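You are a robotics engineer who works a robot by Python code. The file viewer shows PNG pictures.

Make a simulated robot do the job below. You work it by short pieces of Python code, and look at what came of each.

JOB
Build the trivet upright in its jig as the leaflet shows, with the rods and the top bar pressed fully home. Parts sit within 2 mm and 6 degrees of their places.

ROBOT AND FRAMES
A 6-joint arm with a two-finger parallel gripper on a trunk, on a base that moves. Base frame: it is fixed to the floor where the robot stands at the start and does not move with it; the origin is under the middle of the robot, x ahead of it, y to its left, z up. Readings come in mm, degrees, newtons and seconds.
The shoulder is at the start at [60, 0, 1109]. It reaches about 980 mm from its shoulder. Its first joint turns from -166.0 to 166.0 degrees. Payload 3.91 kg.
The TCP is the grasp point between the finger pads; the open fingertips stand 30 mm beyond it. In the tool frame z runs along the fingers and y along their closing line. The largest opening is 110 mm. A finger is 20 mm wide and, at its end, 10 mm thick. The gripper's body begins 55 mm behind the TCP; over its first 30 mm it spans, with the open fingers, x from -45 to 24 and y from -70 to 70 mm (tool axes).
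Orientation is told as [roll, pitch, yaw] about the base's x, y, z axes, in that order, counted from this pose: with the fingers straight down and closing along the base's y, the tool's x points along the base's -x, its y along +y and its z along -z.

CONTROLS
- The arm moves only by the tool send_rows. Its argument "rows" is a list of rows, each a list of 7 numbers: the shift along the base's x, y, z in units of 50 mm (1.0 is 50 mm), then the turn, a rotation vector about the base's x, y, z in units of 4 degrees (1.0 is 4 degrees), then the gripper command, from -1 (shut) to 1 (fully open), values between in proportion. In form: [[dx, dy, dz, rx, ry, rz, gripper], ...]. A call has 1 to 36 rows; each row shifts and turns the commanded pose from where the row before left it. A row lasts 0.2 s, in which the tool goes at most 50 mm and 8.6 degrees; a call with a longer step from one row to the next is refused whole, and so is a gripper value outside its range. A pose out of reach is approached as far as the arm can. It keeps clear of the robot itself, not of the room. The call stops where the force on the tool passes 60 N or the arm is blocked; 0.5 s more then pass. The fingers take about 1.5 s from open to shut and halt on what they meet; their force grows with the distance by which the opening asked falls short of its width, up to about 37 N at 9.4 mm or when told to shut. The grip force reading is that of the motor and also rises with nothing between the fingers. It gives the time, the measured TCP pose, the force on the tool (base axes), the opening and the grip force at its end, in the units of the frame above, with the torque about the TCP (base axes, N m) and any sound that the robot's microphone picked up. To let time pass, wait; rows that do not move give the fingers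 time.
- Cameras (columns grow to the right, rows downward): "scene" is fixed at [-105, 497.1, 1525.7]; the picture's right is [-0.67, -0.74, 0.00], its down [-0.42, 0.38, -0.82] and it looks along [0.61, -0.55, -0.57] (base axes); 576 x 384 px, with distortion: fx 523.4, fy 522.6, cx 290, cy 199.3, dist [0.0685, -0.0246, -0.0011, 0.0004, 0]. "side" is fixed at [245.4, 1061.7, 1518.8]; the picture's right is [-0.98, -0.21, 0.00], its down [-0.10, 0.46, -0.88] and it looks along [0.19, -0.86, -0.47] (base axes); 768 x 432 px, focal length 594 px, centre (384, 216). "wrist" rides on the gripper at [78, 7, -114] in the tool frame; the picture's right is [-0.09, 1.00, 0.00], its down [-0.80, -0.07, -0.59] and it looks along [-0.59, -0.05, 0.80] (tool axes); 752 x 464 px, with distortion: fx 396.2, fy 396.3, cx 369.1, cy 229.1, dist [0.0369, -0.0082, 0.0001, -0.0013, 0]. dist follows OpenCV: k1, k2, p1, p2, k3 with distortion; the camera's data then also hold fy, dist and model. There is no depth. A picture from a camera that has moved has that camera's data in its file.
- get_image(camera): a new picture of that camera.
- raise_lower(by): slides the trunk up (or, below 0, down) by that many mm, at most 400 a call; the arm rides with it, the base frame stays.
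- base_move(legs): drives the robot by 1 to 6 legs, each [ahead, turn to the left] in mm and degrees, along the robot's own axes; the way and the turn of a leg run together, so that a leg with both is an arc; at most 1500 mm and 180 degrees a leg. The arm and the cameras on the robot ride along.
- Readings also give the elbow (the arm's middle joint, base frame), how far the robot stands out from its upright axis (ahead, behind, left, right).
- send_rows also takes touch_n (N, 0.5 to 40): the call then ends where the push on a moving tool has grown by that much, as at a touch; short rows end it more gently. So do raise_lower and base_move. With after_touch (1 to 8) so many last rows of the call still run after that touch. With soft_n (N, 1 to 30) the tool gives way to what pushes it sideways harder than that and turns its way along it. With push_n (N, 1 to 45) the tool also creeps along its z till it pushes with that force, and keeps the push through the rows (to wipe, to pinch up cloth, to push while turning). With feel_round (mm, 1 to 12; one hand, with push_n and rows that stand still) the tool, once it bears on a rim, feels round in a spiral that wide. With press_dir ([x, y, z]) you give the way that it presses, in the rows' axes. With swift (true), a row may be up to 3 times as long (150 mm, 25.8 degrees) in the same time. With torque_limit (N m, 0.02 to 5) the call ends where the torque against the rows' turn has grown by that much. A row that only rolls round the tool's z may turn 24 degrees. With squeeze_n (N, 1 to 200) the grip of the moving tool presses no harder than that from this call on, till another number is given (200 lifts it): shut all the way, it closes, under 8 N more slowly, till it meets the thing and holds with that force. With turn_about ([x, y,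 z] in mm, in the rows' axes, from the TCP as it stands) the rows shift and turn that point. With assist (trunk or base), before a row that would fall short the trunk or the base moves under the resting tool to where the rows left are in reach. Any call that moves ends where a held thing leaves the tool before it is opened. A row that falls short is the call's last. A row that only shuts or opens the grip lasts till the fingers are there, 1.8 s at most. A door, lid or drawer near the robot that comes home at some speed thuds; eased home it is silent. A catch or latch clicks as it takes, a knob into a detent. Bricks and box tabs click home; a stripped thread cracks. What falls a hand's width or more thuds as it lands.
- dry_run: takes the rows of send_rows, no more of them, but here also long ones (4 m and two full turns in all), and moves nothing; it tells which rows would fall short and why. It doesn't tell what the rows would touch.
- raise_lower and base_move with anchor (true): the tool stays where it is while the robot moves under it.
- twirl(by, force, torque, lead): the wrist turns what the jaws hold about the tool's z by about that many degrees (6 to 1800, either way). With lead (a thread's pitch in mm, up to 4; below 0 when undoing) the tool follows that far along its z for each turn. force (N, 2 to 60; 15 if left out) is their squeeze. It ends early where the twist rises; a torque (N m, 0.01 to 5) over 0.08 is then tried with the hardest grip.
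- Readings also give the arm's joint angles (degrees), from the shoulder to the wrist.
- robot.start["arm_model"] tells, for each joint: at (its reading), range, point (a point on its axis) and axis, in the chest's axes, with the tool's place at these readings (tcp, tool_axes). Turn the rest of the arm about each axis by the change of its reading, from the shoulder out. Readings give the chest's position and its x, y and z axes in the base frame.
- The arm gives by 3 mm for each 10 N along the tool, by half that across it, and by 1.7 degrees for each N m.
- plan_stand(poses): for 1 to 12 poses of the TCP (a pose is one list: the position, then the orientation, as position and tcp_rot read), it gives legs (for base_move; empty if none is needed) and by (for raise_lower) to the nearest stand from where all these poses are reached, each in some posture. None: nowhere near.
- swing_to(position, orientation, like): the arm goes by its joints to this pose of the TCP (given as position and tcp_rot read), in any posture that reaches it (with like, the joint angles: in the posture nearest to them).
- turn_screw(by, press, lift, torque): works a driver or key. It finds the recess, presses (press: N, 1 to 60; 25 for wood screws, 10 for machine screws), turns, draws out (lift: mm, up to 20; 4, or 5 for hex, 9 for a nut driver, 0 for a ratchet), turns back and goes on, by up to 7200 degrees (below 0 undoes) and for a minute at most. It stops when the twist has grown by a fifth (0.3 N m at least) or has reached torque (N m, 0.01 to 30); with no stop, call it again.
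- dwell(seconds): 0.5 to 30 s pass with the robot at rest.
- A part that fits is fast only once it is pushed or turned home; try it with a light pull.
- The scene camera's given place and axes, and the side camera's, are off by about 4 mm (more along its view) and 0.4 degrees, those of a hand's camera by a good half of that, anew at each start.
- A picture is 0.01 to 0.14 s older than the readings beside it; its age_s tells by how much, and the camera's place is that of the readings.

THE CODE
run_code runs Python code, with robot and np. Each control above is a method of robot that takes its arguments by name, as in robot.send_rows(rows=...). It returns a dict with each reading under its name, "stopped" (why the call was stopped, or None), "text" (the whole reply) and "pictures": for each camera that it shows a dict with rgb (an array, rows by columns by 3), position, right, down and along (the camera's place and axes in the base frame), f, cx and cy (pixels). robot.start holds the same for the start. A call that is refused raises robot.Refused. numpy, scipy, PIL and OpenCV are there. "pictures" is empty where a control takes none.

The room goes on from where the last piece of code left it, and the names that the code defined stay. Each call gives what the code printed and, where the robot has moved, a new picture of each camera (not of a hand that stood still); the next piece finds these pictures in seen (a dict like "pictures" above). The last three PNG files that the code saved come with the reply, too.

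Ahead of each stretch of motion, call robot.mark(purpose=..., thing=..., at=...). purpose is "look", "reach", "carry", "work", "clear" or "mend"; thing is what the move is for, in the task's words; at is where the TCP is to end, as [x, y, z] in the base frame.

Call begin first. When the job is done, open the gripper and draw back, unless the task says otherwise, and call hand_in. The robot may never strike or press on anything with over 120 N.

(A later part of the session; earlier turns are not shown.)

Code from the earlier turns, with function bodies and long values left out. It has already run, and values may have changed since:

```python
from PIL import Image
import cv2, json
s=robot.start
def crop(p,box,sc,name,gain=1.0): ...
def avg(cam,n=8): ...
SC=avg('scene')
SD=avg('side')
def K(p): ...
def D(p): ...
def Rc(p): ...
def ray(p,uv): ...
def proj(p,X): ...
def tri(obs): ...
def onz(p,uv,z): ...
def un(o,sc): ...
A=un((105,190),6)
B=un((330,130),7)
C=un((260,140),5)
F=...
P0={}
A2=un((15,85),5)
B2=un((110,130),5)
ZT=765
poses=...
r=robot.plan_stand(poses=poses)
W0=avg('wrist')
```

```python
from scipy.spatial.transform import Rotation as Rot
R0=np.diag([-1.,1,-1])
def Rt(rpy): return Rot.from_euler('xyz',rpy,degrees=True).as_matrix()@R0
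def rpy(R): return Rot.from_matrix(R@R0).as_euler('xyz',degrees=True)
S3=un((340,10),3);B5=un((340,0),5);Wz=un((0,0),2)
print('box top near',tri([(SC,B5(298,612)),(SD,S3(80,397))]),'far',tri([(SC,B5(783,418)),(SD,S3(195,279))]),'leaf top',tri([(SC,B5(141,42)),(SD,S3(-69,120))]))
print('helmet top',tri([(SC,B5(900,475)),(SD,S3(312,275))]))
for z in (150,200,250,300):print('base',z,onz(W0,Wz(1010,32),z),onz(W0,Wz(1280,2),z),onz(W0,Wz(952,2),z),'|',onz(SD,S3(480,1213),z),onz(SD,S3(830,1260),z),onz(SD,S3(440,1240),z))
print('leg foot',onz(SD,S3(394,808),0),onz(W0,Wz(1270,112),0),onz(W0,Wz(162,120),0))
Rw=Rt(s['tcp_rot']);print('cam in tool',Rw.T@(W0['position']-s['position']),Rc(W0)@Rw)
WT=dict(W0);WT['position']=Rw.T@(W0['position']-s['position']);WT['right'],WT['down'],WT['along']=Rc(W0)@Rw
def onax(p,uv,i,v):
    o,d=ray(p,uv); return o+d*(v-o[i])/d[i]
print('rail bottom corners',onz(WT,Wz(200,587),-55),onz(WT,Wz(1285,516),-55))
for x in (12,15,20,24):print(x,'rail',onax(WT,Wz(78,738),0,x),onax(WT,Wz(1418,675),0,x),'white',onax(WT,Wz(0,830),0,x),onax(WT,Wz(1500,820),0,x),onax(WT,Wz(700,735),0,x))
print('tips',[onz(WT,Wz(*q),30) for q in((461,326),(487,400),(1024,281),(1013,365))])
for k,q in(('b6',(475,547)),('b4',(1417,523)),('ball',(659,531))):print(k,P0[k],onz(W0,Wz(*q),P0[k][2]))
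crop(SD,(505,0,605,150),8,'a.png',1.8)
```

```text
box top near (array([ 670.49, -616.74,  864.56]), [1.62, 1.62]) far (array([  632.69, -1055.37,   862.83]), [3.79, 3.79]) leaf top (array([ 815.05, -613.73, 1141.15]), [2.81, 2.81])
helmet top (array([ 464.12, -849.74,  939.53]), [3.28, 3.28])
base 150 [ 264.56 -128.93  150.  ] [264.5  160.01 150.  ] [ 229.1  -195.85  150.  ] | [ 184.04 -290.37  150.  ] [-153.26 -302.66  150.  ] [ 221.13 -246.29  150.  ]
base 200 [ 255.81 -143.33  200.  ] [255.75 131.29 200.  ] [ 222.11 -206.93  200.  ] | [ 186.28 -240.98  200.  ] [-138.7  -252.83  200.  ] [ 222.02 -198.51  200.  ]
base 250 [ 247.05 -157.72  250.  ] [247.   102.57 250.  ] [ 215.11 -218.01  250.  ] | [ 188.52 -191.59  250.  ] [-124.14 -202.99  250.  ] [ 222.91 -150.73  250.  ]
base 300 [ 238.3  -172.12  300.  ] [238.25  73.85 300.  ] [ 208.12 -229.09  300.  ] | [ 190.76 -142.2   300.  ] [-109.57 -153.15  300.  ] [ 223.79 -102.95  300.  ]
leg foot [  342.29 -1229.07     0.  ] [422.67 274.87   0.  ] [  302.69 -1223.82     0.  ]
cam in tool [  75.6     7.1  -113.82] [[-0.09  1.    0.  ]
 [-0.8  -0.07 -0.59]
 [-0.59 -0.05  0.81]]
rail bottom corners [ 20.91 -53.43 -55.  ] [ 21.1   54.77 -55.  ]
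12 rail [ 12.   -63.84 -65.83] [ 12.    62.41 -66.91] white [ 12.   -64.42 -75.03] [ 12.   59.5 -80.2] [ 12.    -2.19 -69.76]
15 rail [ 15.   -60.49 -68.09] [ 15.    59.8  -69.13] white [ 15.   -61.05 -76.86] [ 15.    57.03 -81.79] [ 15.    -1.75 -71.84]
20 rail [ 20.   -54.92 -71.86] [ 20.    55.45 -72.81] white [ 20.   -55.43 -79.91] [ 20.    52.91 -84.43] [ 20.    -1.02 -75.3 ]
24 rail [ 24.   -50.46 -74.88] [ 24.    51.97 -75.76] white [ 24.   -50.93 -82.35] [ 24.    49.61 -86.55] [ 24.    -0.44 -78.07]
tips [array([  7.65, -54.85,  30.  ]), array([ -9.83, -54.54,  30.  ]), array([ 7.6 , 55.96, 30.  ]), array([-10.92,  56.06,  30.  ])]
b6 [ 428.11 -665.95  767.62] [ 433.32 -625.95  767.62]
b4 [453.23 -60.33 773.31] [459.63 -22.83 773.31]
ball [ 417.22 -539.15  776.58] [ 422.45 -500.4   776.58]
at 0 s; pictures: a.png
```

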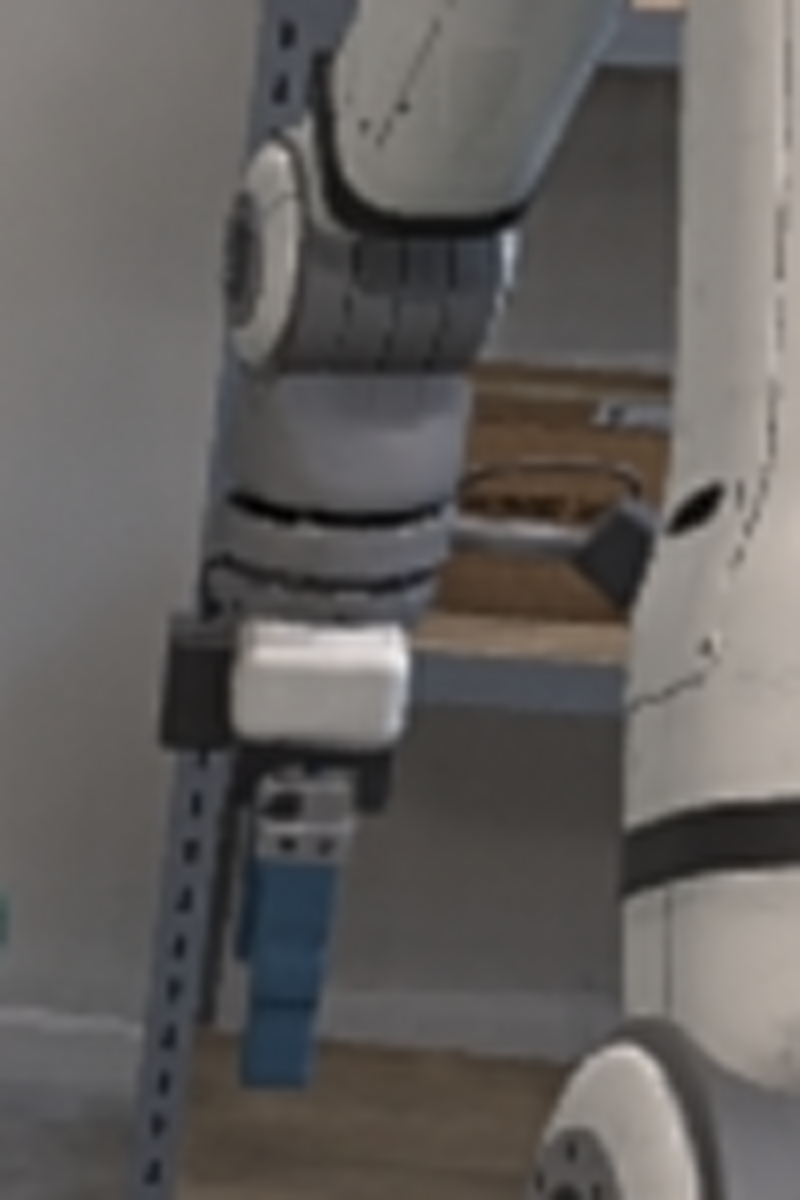

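```python
from scipy.optimize import least_squares
def pert(p,v):
    q=dict(p);R=Rc(p);q['position']=np.array(p['position'])+R.T@v[:3]
    R2=Rot.from_rotvec(np.radians(v[3:6])).as_matrix().T@R
    q['right'],q['down'],q['along']=R2;return q
S8=un((505,0),8)
obs=[]
for k,(a,c) in F.items():
    if k in('rod1b','rod2b','st1','st2','st1b'):continue
    obs+=[(0,k,a),(1,k,c)]
obs+=[(2,'b6',Wz(475,547)),(2,'b4',Wz(1417,523)),(2,'ball',Wz(659,531)),(2,'kh',Wz(1046,522))]
obs+=[(0,'k1',B(629,783)),(1,'k1',C(947,401)),(2,'k1',Wz(986,453)),(0,'k2',B(218,1027)),(1,'k2',C(872,574)),(2,'k2',Wz(1303,450))]
obs+=[(0,'tl',A2(28,306)),(1,'tl',B2(35,448)),(0,'tr',A2(1013,30)),(1,'tr',B2(651,35))]
cams0=[SC,SD,W0]
names=sorted({o[1] for o in obs})
X0=np.array([tri([(cams0[c],uv) for c,k,uv in obs if k==n])[0] for n in names])
groups=[['b1','b2','b3','b4','b5','b6'],['top1','top2','L1a','L1b','L2a','L2b'],['s1','s2','s3','s4','k1','k2'],['h1','h2'],['rod1','rod2'],['tl','tr']]
tipW=np.array(s['position'])+Rw@np.array([0,63,30.])
def res(v):
    cs=[pert(cams0[i],v[6*i:6*i+6]) for i in range(3)];X=dict(zip(names,v[18:].reshape(-1,3)));r=[]
    for c,k,uv in obs: r+=list((proj(cs[c],X[k])[0]-uv)/0.3)
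    r+=list((proj(cs[1],tipW)[0]-S8(275,1088))/0.6)
    for g in groups:
        z=np.array([X[k][2] for k in g]);r+=list((z-z.mean())/0.3)
    r+=list(v[:18]/np.array([4,4,8,.4,.4,.4]*2+[2.2,2.2,4,.25,.25,.25]))
    return np.array(r)
so=least_squares(res,np.r_[np.zeros(18),X0.ravel()]);print(so.cost,so.x[:18].reshape(3,6))
P1=dict(zip(names,so.x[18:].reshape(-1,3)))
for k in names:print(k,P1[k])
for a,b in(('h1','h2'),('top1','top2'),('L1a','L1b'),('L2a','L2b')):
    d=P1[a]-P1[b];print(a,np.linalg.norm(d),np.degrees(np.arctan2(-d[0],d[1])))
SC1=pert(SC,so.x[:6]);SD1=pert(SD,so.x[6:12]);W1=pert(W0,so.x[12:18])
print(proj(SD,tipW),proj(SD1,tipW),S8(275,1088))
ZT=P1['b1'][2]-8
for uv in (C(685,1290),C(900,720),C(1095,215)): print('edge',onz(SD1,uv,ZT))
print('box top near',tri([(SC1,B5(298,612)),(SD1,S3(80,397))]),'far',tri([(SC1,B5(783,418)),(SD1,S3(195,279))]))
print('leaf2 bl',tri([(SC1,A(975,137)),(SD1,C(262,510))]),'br',tri([(SC1,B(432,187)),(SD1,C(536,170))]))
print('leg foot',onz(SD1,S3(394,808),0),onz(W1,Wz(1270,112),0),onz(W1,Wz(162,120),0))
for z in(200,250,300,350,400,450):print(z,onz(W1,Wz(700,213),z),onz(SD1,S3(340,840),z))
```

```text
15.247137461405948 [[-0.21 -0.18 -0.02 -0.13 -0.36  0.23]
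 [ 1.58  0.46  0.55  0.05  0.16  0.11]
 [-0.23  0.2  -3.25  0.02 -0.32 -0.08]]
L1a [657.89 -60.54 799.15]
L1b [ 651.76 -140.84  799.1 ]
L2a [ 609.6  -568.2   799.07]
L2b [ 590.   -645.25  799.14]
b1 [597.41 285.97 787.76]
b2 [672.31  62.17 787.85]
b3 [572.68 -49.2  787.88]
b4 [444.37 -40.6  788.09]
b5 [ 509.92 -596.05  787.92]
b6 [ 415.89 -619.89  787.98]
ball [ 405.92 -499.65  795.81]
ball2 [ 506.68 -508.69  788.72]
h1 [477.05 253.48 810.73]
h2 [470.45 173.74 810.74]
k1 [ 367.46 -303.55  790.09]
k2 [ 380.86 -126.3   789.94]
kh [ 406.04 -270.63  809.6 ]
rod1 [423.29  74.77 903.38]
rod2 [405.26  34.35 903.4 ]
s1 [508.23 298.92 790.26]
s2 [452.46 303.61 790.23]
s3 [494.72 122.9  790.24]
s4 [438.7  127.46 790.18]
tl [ 872.36  292.34 1045.71]
top1 [536.48 108.08 799.05]
top2 [520.81  29.69 799.1 ]
tr [ 837.98 -126.25 1045.59]
h1 80.00514477221004 -4.731472784499366
top1 79.93828812285116 -11.30941936028074
L1a 80.52930294476016 -4.367661726474612
L2a 79.50148193620674 -14.274098160814622
[[541.66 135.38]] [[539.1  135.43]] (538.9375, 135.5625)
edge [380.29 330.6  779.76]
edge [353.48 -22.01 779.76]
edge [ 308.85 -575.02  779.76]
box top near (array([ 652.66, -576.89,  880.72]), [0.41, 0.41]) far (array([ 611.48, -989.99,  882.64]), [1.37, 1.37])
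leaf2 bl (array([ 683.1 , -132.9 ,  782.63]), [0.12, 0.12]) br (array([ 645.94, -550.74,  788.04]), [0.27, 0.27])
leg foot [  333.94 -1232.78     0.  ] [421.   267.23   0.  ] [  299.44 -1235.26     0.  ]
200 [ 416.71 -502.09  200.  ] [ 383.68 -842.32  200.  ]
250 [ 399.52 -497.79  250.  ] [ 378.38 -770.12  250.  ]
300 [ 382.34 -493.49  300.  ] [ 373.08 -697.91  300.  ]
350 [ 365.15 -489.2   350.  ] [ 367.78 -625.71  350.  ]
400 [ 347.96 -484.9   400.  ] [ 362.48 -553.51  400.  ]
450 [ 330.77 -480.61  450.  ] [ 357.17 -481.31  450.  ]
at 0 s; pictures: none, as the robot has not moved
```

```python
from scipy.spatial.transform import Slerp
class St: pass
st=St();st.p=np.array(s['position'],float);st.R=Rt([0,0,0]);st.w=110.;st.last=s
LOG=[]
def gw(w): return float(np.clip(2*w/110-1,-1,1))
def path(pts,blend=40):
    pts=[np.array(q,float) for q in pts];out=[pts[0]]
    for i in range(1,len(pts)-1):
        a,b,c=pts[i-1:i+2];la=np.linalg.norm(a-b);lc=np.linalg.norm(c-b)
        bl=blend[i-1] if hasattr(blend,'__len__') else blend
        ra=min(bl,la*(.5 if i>1 else .9));rc=min(bl,lc*(.5 if i<len(pts)-2 else .9))
        p0=b+(a-b)/la*ra;p2=b+(c-b)/lc*rc
        for t in np.linspace(0,1,12):out.append((1-t)**2*p0+2*t*(1-t)*b+t*t*p2)
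    out.append(pts[-1]);out=np.array(out)
    return out,np.r_[0,np.cumsum(np.linalg.norm(np.diff(out,axis=0),axis=1))]
def plan(pts,R=None,w=None,v=45,acc=12,blend=40,rot=(0,0),v_end=None,p0=None,R0_=None,w0=None,wat=(0,0)):
    # rot / wat: mm of path at the start and at the end in which the hand does not turn / the fingers do not move
    p0=st.p if p0 is None else p0;Ra=st.R if R0_ is None else R0_;w0=st.w if w0 is None else w0
    R=Ra if R is None else R;w=w0 if w is None else w
    Q,S=path([p0]+list(pts),blend);L=max(S[-1],1e-6)
    rv=Rot.from_matrix(R@Ra.T).as_rotvec();ang=np.degrees(np.linalg.norm(rv))
    g=np.linspace(0,L,800);fr=lambda x,r:np.clip((x-r[0])/max(L-r[0]-r[1],1e-6),0,1)
    vm=np.minimum(v,np.minimum(np.sqrt(2*acc*g+4),np.sqrt(2*(v_end or acc)*(L-g)+4)))
    da=np.gradient(fr(g,rot),g)*ang;vm=np.minimum(vm,7.5/np.maximum(da,1e-9))
    T=np.r_[0,np.cumsum(np.diff(g)/(.5*(vm[1:]+vm[:-1])))];n=max(1,int(np.ceil(T[-1])))
    ss=np.interp(np.linspace(0,T[-1],n+1),T,g)
    Pp=np.array([np.interp(ss,S,Q[:,i]) for i in range(3)]).T;f=fr(ss,rot);fw=fr(ss,wat)
    rows=[[*map(float,(Pp[i+1]-Pp[i])/50),*map(float,np.degrees(rv)*(f[i+1]-f[i])/4),gw(w0+(w-w0)*fw[i+1])] for i in range(n)]
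    return rows,Pp[-1],R,w
def show(r):
    print('t',r['t'],'pos',r['position'],'cmd',st.p,'rot',r['tcp_rot'],'F',r['contact_force'],'T',r['torque'],'w',r['grip_width'],'gf',r['grip_force'],'stop',r['stopped'],{k:v for k,v in r.items() if k not in s})
def send(rows,**kw):
    for i in range(0,len(rows),36):
        ch=rows[i:i+36];r=robot.send_rows(rows=ch,**kw)
        for q in ch:
            st.p=st.p+50*np.array(q[:3]);st.R=Rot.from_rotvec(np.radians(4*np.array(q[3:6]))).as_matrix()@st.R
        st.w=(ch[-1][6]+1)*55;st.last=r
        if r['stopped'] or kw.get('push_n') or kw.get('soft_n'):
            st.p=np.array(r['position'],float);break
    LOG.append((st.p.copy(),st.R.copy(),{k:v for k,v in r.items() if k!='pictures'}));show(r);return r
def go(pts,kw={},**a):
    if np.ndim(pts)==1:pts=[pts]
    return send(plan(pts,**a)[0],**kw)
def dry(pts,**a):
    if np.ndim(pts)==1:pts=[pts]
    rows=plan(pts,**a)[0];print(len(rows),robot.dry_run(rows=rows[:36])['text'][:600])
def tilt(R,ax,deg): return R@Rot.from_euler(ax,deg,degrees=True).as_matrix()
YAW=85.3;RJ=Rt([0,0,YAW])
dry([[510,-596,950],[510,-596,813]],R=RJ)
RL2=tilt(tilt(Rt([0,0,75.7]),'x',10),'y',20);print(RL2)
pL2=np.array([600,-607,790])-RL2[:,2]*22
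dry([pL2+[-30,0,120],pL2],R=RL2,rot=(0,100))
RL2b=tilt(tilt(Rt([0,0,75.7]),'x',10),'y',12);pL2b=np.array([600,-607,790])-RL2b[:,2]*22
dry([pL2b+[-30,0,120],pL2b],R=RL2b,rot=(0,100))
dry([[390,-220,1045],[423,75,1010],[423,75,880]],R=RJ,rot=(0,130))
```

```text
16 every row is in reach
[[-0.29 -0.95  0.07]
 [-0.9   0.24 -0.37]
 [ 0.34 -0.17 -0.93]]
17 every row is in reach
17 every row is in reach
20 every row is in reach
at 0 s; pictures: scene, wrist, side
```

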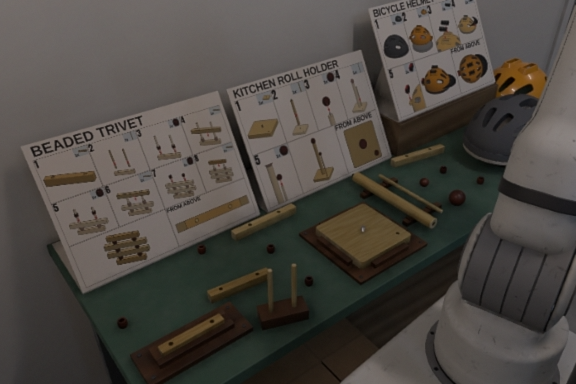

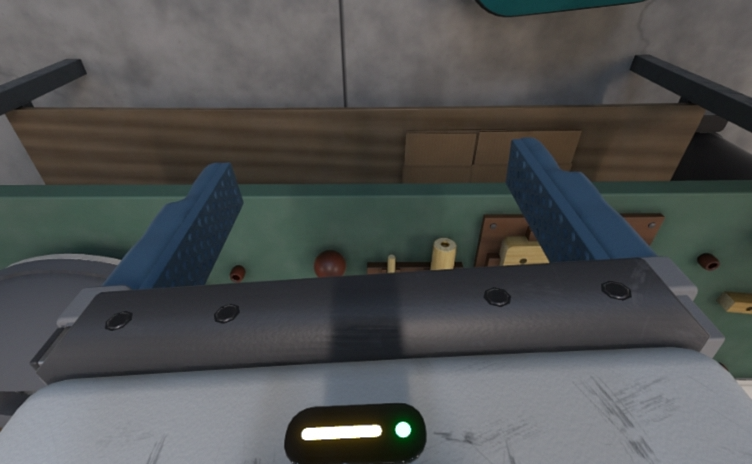

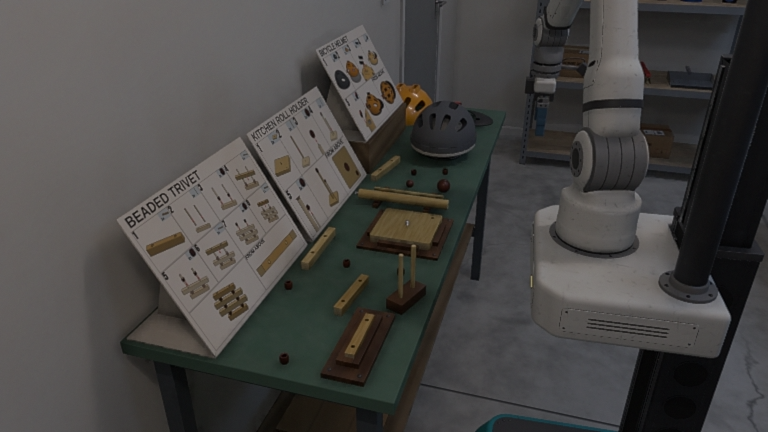

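```python
robot.mark(purpose='reach',thing='first rod',at=[423,75,880])
r=go([[390,-220,1045],[423,75,1020],[423,75,975]],R=RJ,w=40,blend=[150,35],rot=(0,60),wat=(0,100))
VW={}
def look(name,n=5):
    rs=[robot.get_image(camera='wrist') for i in range(n)]
    p=dict(rs[-1]['pictures']['wrist']);p['rgb']=np.mean([q['pictures']['wrist']['rgb'].astype(np.float32) for q in rs],0)
    r=rs[-1] if 'position' in rs[-1] else st.last
    p['tp']=np.array(r['position'],float);p['tR']=Rt(r['tcp_rot']);p['cp']=st.p.copy();p['cR']=st.R.copy();p['gw']=r['grip_width']
    VW[name]=p;print(name,'tcp',p['tp'],r['tcp_rot'],'cam in tool',p['tR'].T@(p['position']-p['tp']),'w',r['grip_width'],'F',r['contact_force']);return p
p=look('r1a');crop(p,(150,0,600,290),3,'a.png',1.3)
print(r['text']);print(np.round(Rc(p)@p['tR'],4).tolist(),np.round(Rc(W0)@Rw,4).tolist())
for k in('rod1','rod2','h1','h2','s1','s2','s3','s4','top1','top2'):print(k,proj(p,P1[k]))
```

```text
t 4.0 pos [424.3, 75.0, 972.9] cmd [423.  75. 975.] rot [-0.2, 0.0, 85.3] F [0.4, -0.5, 0.1] T [0.0, -0.02, 0.01] w 39.7 gf 0.3 stop None {"joints allow a turn about the tool's z of": [240.0, -100.0]}
r1a tcp [424.3  75.  972.9] [-0.2, 0.0, 85.3] cam in tool [  76.47    4.65 -115.62] w 39.7 F [0.4, -0.5, 0.1]
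t: 4.0
position: [424.3, 75.0, 972.9]
tcp_rot: [-0.2, 0.0, 85.3]
contact_force: [0.4, -0.5, 0.1]
torque: [0.0, -0.02, 0.01]
grip_width: 39.7
grip_force: 0.3
joint angles: [-11.7, 17.3, 0.0, 132.7, -0.2, 29.8, -73.5]
elbow: [210.7, 30.9, 1483.0]
joints allow a turn about the tool's z of: [240.0, -100.0]
trunk travel left (down, up): [-534.0, 76.0]
robot x, y, heading: [0.5, -0.5, -0.2]
stands out: [483.0, 260.0, 263.0, 263.0]
chest position: [2.0, -0.9, 1108.7]
chest axes: [[1.0, 0.0001, -0.0001], [-0.0001, 1.0, -0.0001], [0.0001, 0.0001, 1.0]]
[[-0.0891, 0.996, -0.0012], [-0.8007, -0.0723, -0.5947], [-0.5925, -0.052, 0.8039]] [[-0.0881, 0.9961, 0.002], [-0.802, -0.0698, -0.5932], [-0.5908, -0.0538, 0.805]]
rod1 [[375.55 129.09]]
rod2 [[402.25  31.54]]
h1 [[349.05 276.06]]
h2 [[337.72 206.14]]
s1 [[329.8  297.18]]
s2 [[381.93 293.97]]
s3 [[296.22 144.31]]
s4 [[365.59 138.58]]
top1 [[236.87 139.81]]
top2 [[214.66  24.06]]
at 4 s; pictures: scene, wrist, side, a.png
```

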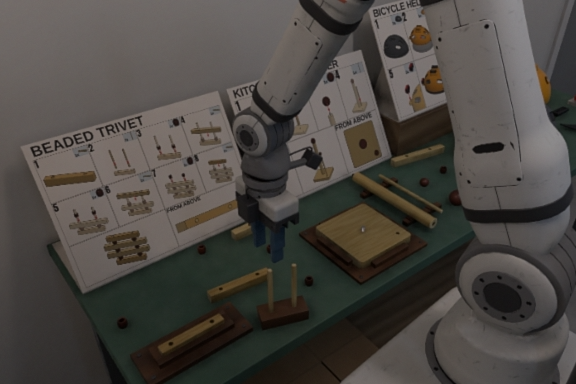

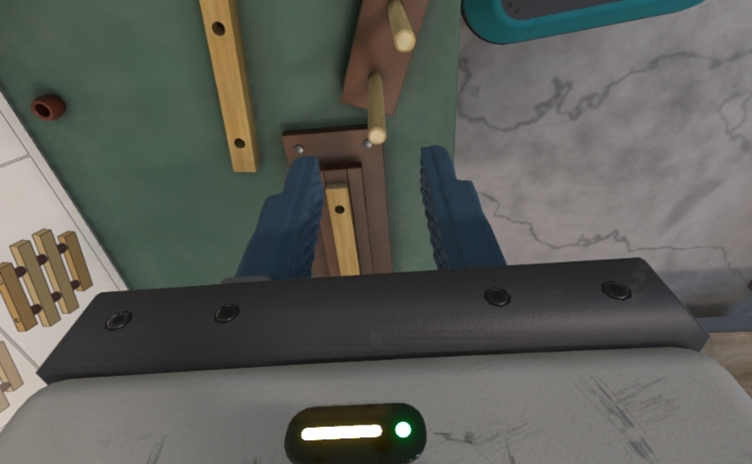

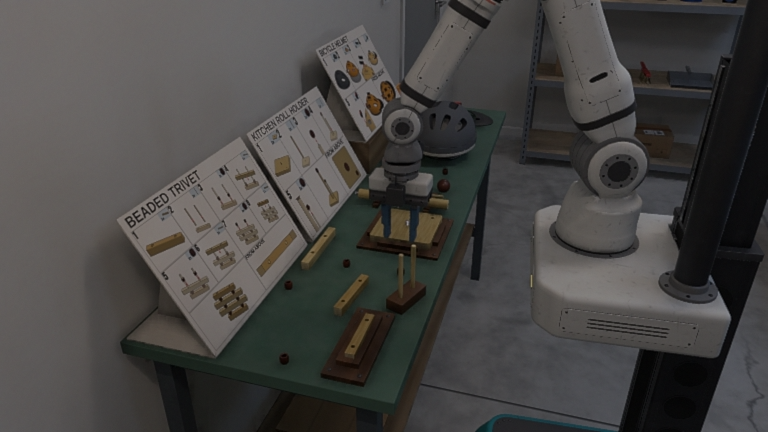

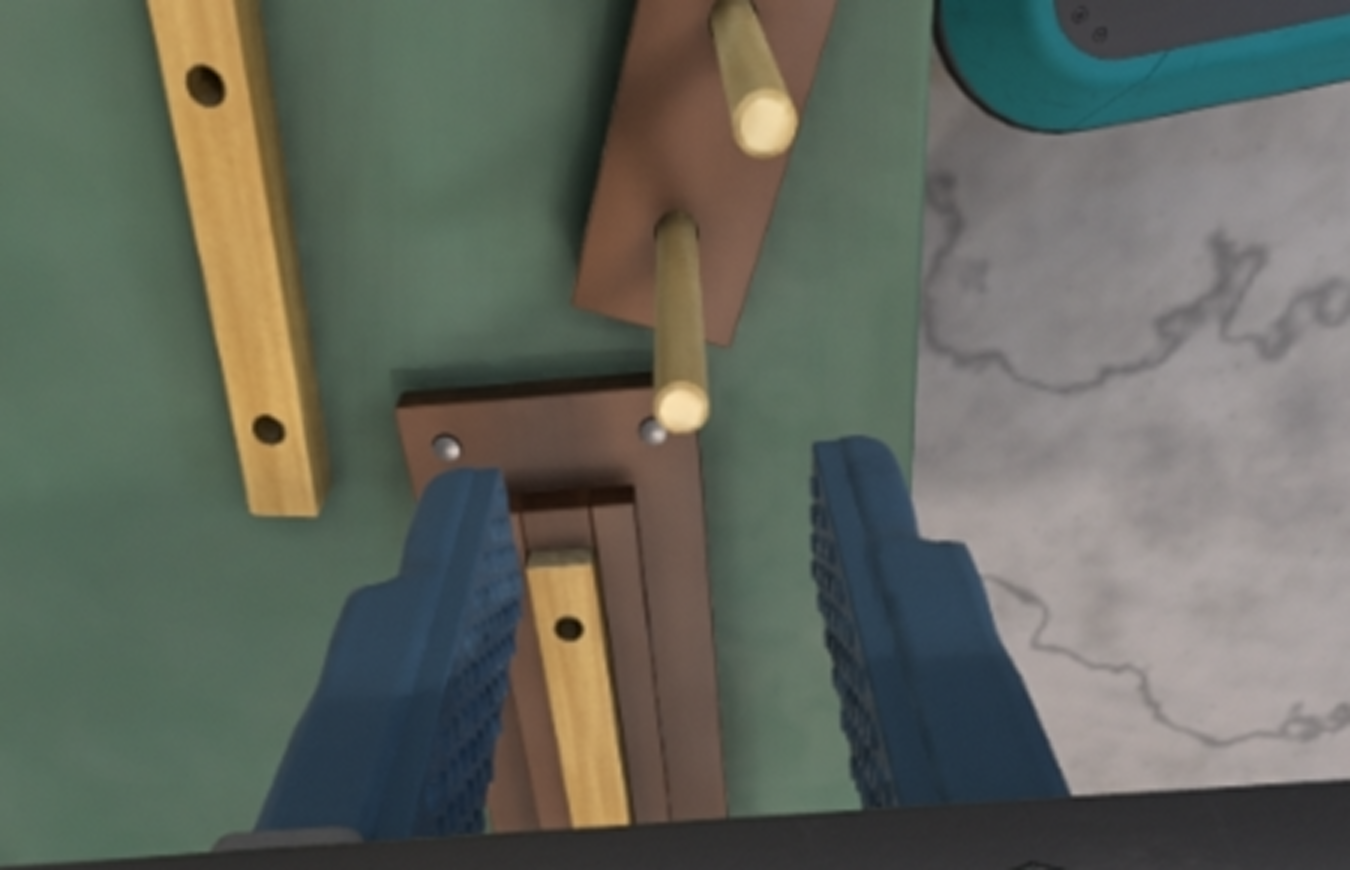

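```python
am=s['arm_model']
def fk(r):
    q=np.array(r['joint angles'])-np.array(am['at']);p=np.array(am['tcp'],float);R=np.array(am['tool_axes']).T
    for i in range(6,-1,-1):
        a=np.array(am['axis'][i]);
        if not a.any():continue
        M=Rot.from_rotvec(np.radians(q[i])*a/np.linalg.norm(a)).as_matrix();o=np.array(am['point'][i]);p=o+M@(p-o);R=M@R
    Cx=np.array(r['chest axes']).T
    return np.array(r['chest position'])+Cx@p,Cx@R
for rr,pp in((s,W0),(r,p)):
    f,Rf=fk(rr);print(f,rpy(Rf),rr['position'],'cam in fk tool',Rf.T@(pp['position']-f),np.round(Rc(pp)@Rf,4).tolist())
for i in range(3):
    q=robot.get_image(camera='wrist');print(q['t'],q['position'],q['tcp_rot'],q['pictures']['wrist']['position'],q['contact_force'],q['joint angles'])
```

```text
[ 166.81 -427.8  1044.06] [-0.1  -0.02  0.11] [163.8, -426.3, 1045.0] cam in fk tool [  78.76    8.35 -114.68] [[-0.09, 0.9959, -0.0017], [-0.801, -0.0734, -0.5941], [-0.5918, -0.0522, 0.8044]]
[427.74  74.55 972.95] [-0.22  0.05 85.39] [424.3, 75.0, 972.9] cam in fk tool [  76.39    8.19 -115.52] [[-0.0906, 0.9959, -0.0016], [-0.8001, -0.0737, -0.5954], [-0.593, -0.0527, 0.8035]]
Traceback (most recent call last):
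  File "code9", line 14, in <module>
    q=robot.get_image(camera='wrist');print(q['t'],q['position'],q['tcp_rot'],q['pictures']['wrist']['position'],q['contact_force'],q['joint angles'])
                                            ~^^^^^
KeyError: 't'
at 4 s; pictures: none, as the robot has not moved
```

```python
for i in range(3):
    q=robot.get_image(camera='wrist');print({k:v for k,v in q.items() if k!='pictures'},q['pictures']['wrist']['position'])
for pp,cp,cR in((W0,np.array(s['position']),Rt([0,0,0])),(p,st.p,st.R)):
    print(pp['position'],pp['position']-cR@np.array([78,7,-114.])-cp,np.round(Rc(pp)@cR,4).tolist())
```

```text
{'stopped': None, 'text': 'taken', 'taken': ''} [ 413.    -0.8 1088.5]
{'stopped': None, 'text': 'taken', 'taken': ''} [ 413.    -0.8 1088.5]
{'stopped': None, 'text': 'taken', 'taken': ''} [ 413.    -0.8 1088.5]
[  88.  -419.4 1158.7] [ 2.2 -0.1 -0.3] [[-0.0881, 0.9961, 0.0001], [-0.801, -0.0708, -0.5945], [-0.5922, -0.0524, 0.8041]]
[ 413.    -0.8 1088.5] [ 3.37  1.36 -0.5 ] [[-0.0891, 0.996, 0.0023], [-0.8007, -0.0702, -0.595], [-0.5925, -0.0548, 0.8037]]
at 4 s; pictures: none, as the robot has not moved
```

```python
def tiles(items,name,half=20,sc=10,gain=1.4,cols=4,gamma=1.0):
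    ims=[]
    for it in items:
        p,uv=it[:2];g=it[2] if len(it)>2 else gain
        M=np.array([[1/sc,0,uv[0]-half],[0,1/sc,uv[1]-half]])
        c=cv2.warpAffine(p['rgb'].astype(np.float32),M,(2*half*sc,2*half*sc),flags=cv2.INTER_CUBIC|cv2.WARP_INVERSE_MAP)
        c=np.clip(255*(np.clip(c*g,0,255)/255)**gamma,0,255).astype(np.uint8);c[0]=255;c[:,0]=255
        cv2.drawMarker(c,(half*sc,half*sc),(255,0,0),cv2.MARKER_CROSS,9,1)
        if len(it)>3:
            for cur in it[3]:
                for q in (np.array(cur)-np.array(uv)+half)*sc: cv2.circle(c,(int(round(q[0])),int(round(q[1]))),1,(0,255,255),-1)
        ims.append(c)
    while len(ims)%cols:ims.append(ims[0]*0)
    Image.fromarray(np.vstack([np.hstack(ims[i:i+cols]) for i in range(0,len(ims),cols)])).save(name)
tiles([(W0,(230,180),2.2),(W0,(515,165),2.2),(p,(315,180),2.2),(p,(425,170),2.2)],'a.png',half=35,cols=2)
Z=un((150,0),3)
tiles([(p,Z(682,408),1.2),(p,Z(765,123),1.2),(p,Z(568,628)),(p,Z(268,429)),(p,Z(205,85)),(p,Z(446,448)),(p,(48,107)),(p,Z(676,228)),(p,(119,320),2),(p,(226,313),2),(p,(497,297),2),(p,(616,290),2)],'b.png',half=18)
```

```text
at 4 s; pictures: a.png, b.png
```

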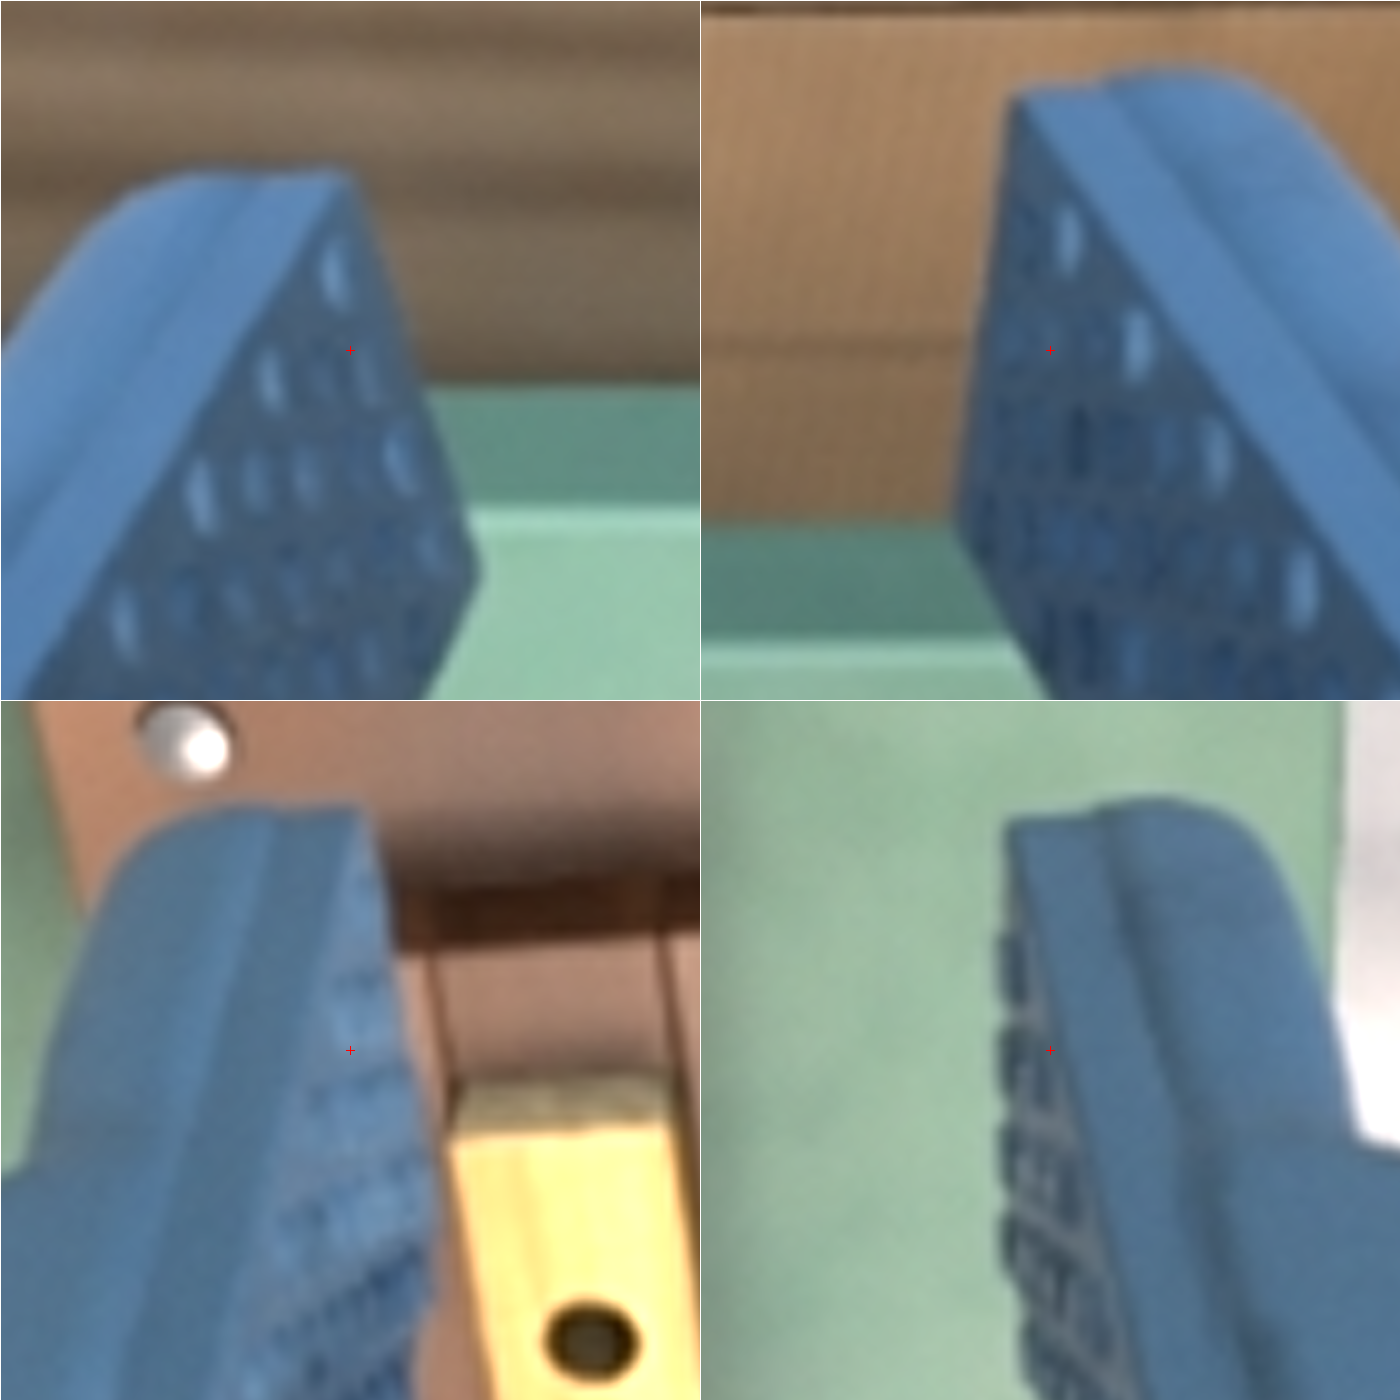

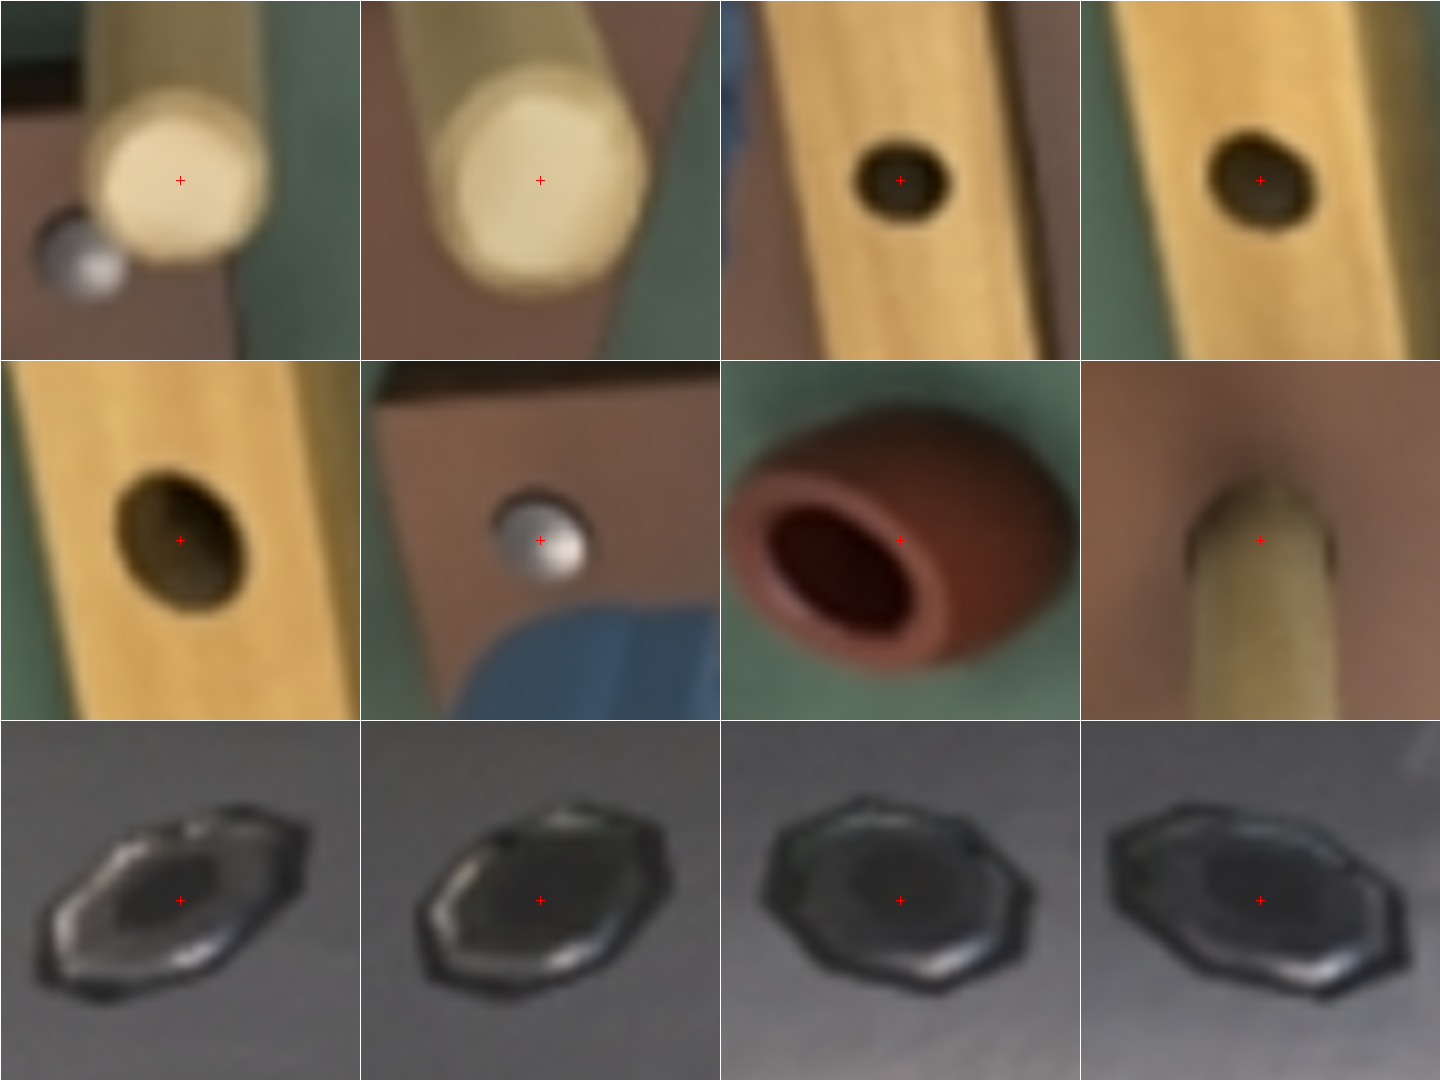

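```python
M0=np.array([[-0.089,0.996,0],[-0.801,-0.0716,-0.5945],[-0.592,-0.053,0.804]]);u,_,v=np.linalg.svd(M0);M0=u@v;c0=np.array([78,7,-114.])
WT0=dict(W0);WT0['position']=c0;WT0['right'],WT0['down'],WT0['along']=M0
def toolpose(p):
    R=Rc(p).T@M0;return np.array(p['position'])-R@c0,R
def wcam(p,wt=None,dv=None):
    wt=CAL['wt'] if wt is None else wt
    t,R=toolpose(p)
    if dv is not None:t=t+dv[:3];R=Rot.from_rotvec(np.radians(dv[3:])).as_matrix()@R
    q=dict(p);q['position']=t+R@wt['position'];q['right'],q['down'],q['along']=Rc(wt)@R.T;return q
VW['start']=W0
OBS=[({0:'SC',1:'SD',2:'start'}[c],k,uv) for c,k,uv in obs]
def off(uv,dx,dy):return(uv[0]+dx/10,uv[1]+dy/10)
OBS+=[('r1a','rod1',off(Z(682,408),-3,6)),('r1a','rod2',off(Z(765,123),-1,5)),('r1a','h2',off(Z(568,628),2,2)),('r1a','top1',off(Z(268,429),1,2)),('r1a','top2',off(Z(205,85),1,2)),('r1a','s3',off(Z(446,448),1,-4)),('r1a','b2',(48.2,107))]
GF=[((1,-55),(230,162)),((-1,-55),(243.4,202.5)),((1,55),(511,139)),((-1,55),(505.2,182.5)),((1,-19.95),(316.7,155.5)),((1,19.95),(420.5,147))]
GS=[(118.3,320.2),(226.5,313.0),(496.8,296.6),(616.0,290.1)]
DIST=[('h1','h2',80),('top1','top2',80),('L1a','L1b',80),('L2a','L2b',80)]
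CAL={'wt':WT0};EXTRA=[]
def bundle(sp=0.4,sr=0.04,verbose=True):
    names=sorted({o[1] for o in OBS});views=sorted({o[0] for o in OBS}-{'SC','SD'});nv=len(views)
    by={c:([names.index(k) for cc,k,uv in OBS if cc==c],np.array([uv for cc,k,uv in OBS if cc==c])) for c in views+['SC','SD']}
    X0=np.array([P1[k] for k in names]);n0=18+7+6*nv
    def cams(v):
        wt=pert(WT0,v[12:18]);cs={'SC':pert(SC,v[:6]),'SD':pert(SD,v[6:12])}
        for i,c in enumerate(views):cs[c]=wcam(VW[c],wt,v[25+6*i:31+6*i])
        return wt,cs
    def res(v):
        wt,cs=cams(v);XX=v[n0:].reshape(-1,3);X=dict(zip(names,XX));r=[]
        for c,(ii,uv) in by.items():r+=list(((proj(cs[c],XX[ii])-uv)/0.3).ravel())
        a,zt,dw,sx,sz,y1,y2=v[18:25]
        r+=list(((proj(wt,[[k[0]*a,k[1]+np.sign(k[1])*dw,zt] for k,_ in GF])-np.array([g[1] for g in GF]))/0.4).ravel())
        r+=list(((proj(wt,[[sx,-y2,sz],[sx,-y1,sz],[sx,y1,sz],[sx,y2,sz]])-np.array(GS))/0.3).ravel())
        r+=[(zt-29.7)/.5,(dw-.3)/.4,(sx-21)/3]
        for g in groups:
            z=np.array([X[k][2] for k in g if k in X]);r+=list((z-z.mean())/0.25)
        for a_,b_,d in DIST:r.append((np.linalg.norm(X[a_]-X[b_])-d)/0.3)
        for f in EXTRA:r+=list(f(X))
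        r+=list(v[:18]/np.array([4,4,8,.4,.4,.4]*2+[2.2,2.2,4,.25,.25,.25]));r+=list(v[25:n0]/np.tile([sp]*3+[sr]*3,nv))
        return np.array(r)
    so=least_squares(res,np.r_[np.zeros(18),9.5,30,0,21,-65,24,45,np.zeros(6*nv),X0.ravel()])
    v=so.x;CAL['wt'],CAL['cs']=cams(v);P1.update(dict(zip(names,v[n0:].reshape(-1,3))))
    sd=np.sqrt(np.diag(np.linalg.pinv(so.jac.T@so.jac)));CAL['sd']=dict(zip(names,sd[n0:].reshape(-1,3)))
    print('cost',round(so.cost,1),'dof',len(so.fun)-len(v),'wrist',v[12:18],'+-',sd[12:18],'grip',v[18:25],'cam',CAL['wt']['position'])
    if verbose:
        for i,c in enumerate(views):print(' ',c,v[25+6*i:31+6*i])
def pr(*ks):
    for k in ks:print(k,P1[k],CAL['sd'].get(k))
bundle();pr('rod1','rod2','h1','h2','top1','top2','b2')
print(toolpose(p)[0],rpy(toolpose(p)[1]))
c=CAL['cs']['r1a'];print('rod1 base',onz(c,off(Z(676,228),2,12),803),'stand',tri([(CAL['cs']['SC'],F['st1'][0]),(CAL['cs']['SD'],F['st1'][1]),(c,Z(730,347))]))
print('rod d',np.linalg.norm(P1['rod1']-c['position'])*18.5/396,'hole d',np.linalg.norm(P1['h2']-c['position'])*9.8/396)
```

```text
cost 24.1 dof 97 wrist [-0.23  0.9  -0.98  0.07 -0.07 -0.1 ] +- [0.25 0.48 0.69 0.13 0.08 0.04] grip [  9.64  29.73   0.71  22.92 -64.04  25.26  46.09] cam [  77.88    6.76 -115.32]
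  r1a [ 0.06 -0.23 -0.22 -0.01 -0.01  0.01]
  start [-0.07  0.19  0.22  0.   -0.    0.01]
rod1 [423.88  78.25 904.01] [0.43 0.59 1.08]
rod2 [405.34  37.85 904.05] [0.42 0.5  1.1 ]
h1 [477.31 256.56 810.98] [0.77 0.78 1.24]
h2 [470.7  176.85 811.01] [0.57 0.74 1.21]
top1 [537.02 110.74 798.81] [0.66 0.62 1.25]
top2 [521.11  32.14 798.74] [0.64 0.58 1.29]
b2 [673.05  64.57 787.57] [1.08 0.7  1.26]
[426.64  76.39 974.55] [-0.13 -0.03 85.3 ]
rod1 base [423.8   78.05 803.  ] stand (array([415.28, 106.73, 803.4 ]), [0.83, 0.79, 0.36])
rod d 9.43936185621312 hole d 8.301033477526852
at 4 s; pictures: none, as the robot has not moved
```

```python
def true(r=None):
    r=st.last if r is None else r
    pp=r['pictures'].get('wrist') or robot.get_image(camera='wrist')['pictures']['wrist']
    return toolpose(pp)
def sync(rot=False):
    t,R=true();st.p=t
    if rot:st.R=R
def show(r):
    t,R=true(r)
    print('t',r['t'],'true',t,rpy(R),'cmd',st.p,'| read',r['position'],r['tcp_rot'],'F',r['contact_force'],'T',r['torque'],'w',r['grip_width'],'gf',r['grip_force'],'stop',r['stopped'],{k:v for k,v in r.items() if k not in s and not k.startswith('joints allow')})
def send(rows,**kw):
    for i in range(0,len(rows),36):
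        ch=rows[i:i+36];r=robot.send_rows(rows=ch,**kw)
        for q in ch:
            st.p=st.p+50*np.array(q[:3]);st.R=Rot.from_rotvec(np.radians(4*np.array(q[3:6]))).as_matrix()@st.R
        st.w=(ch[-1][6]+1)*55;st.last=r
        if r['stopped']:break
    LOG.append((st.p.copy(),st.R.copy(),true(r),{k:v for k,v in r.items() if k!='pictures'}));show(r)
    if r['stopped'] or kw.get('push_n') or kw.get('soft_n'):sync()
    return r
def look(name,n=5):
    rs=[robot.get_image(camera='wrist')['pictures']['wrist'] for i in range(n)]
    p=dict(rs[-1]);p['rgb']=np.mean([q['rgb'].astype(np.float32) for q in rs[1:]],0);VW[name]=p
    t,R=toolpose(p);print(name,'tool',t,rpy(R));return wcam(p)
sync()
go([[423.9,78.2,945],[423.9,78.2,880]],v=30,acc=10,blend=10)
c=look('r1b');crop(c,(150,0,600,290),3,'a.png',1.3)
for k in('rod1','rod2','h1','h2','s3','s4','top1'):print(k,proj(c,P1[k]))
```

```text
t 5.7 true [423.49  76.78 881.34] [-0.14 -0.02 85.35] cmd [423.9  78.2 880. ] | read [422.2, 74.1, 879.4] [-0.2, 0.0, 85.3] F [-1.2, -0.3, -0.2] T [0.01, 0.02, -0.02] w 39.7 gf 0.0 stop None {}
r1b tool [423.49  76.78 881.34] [-0.14 -0.02 85.35]
rod1 [[369.54 258.87]]
rod2 [[416.85 124.48]]
h1 [[340.46 362.2 ]]
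h2 [[324.75 287.87]]
s3 [[271.26 212.2 ]]
s4 [[360.03 204.63]]
top1 [[191.49 208.08]]
at 6 s; pictures: scene, wrist, side, a.png
```

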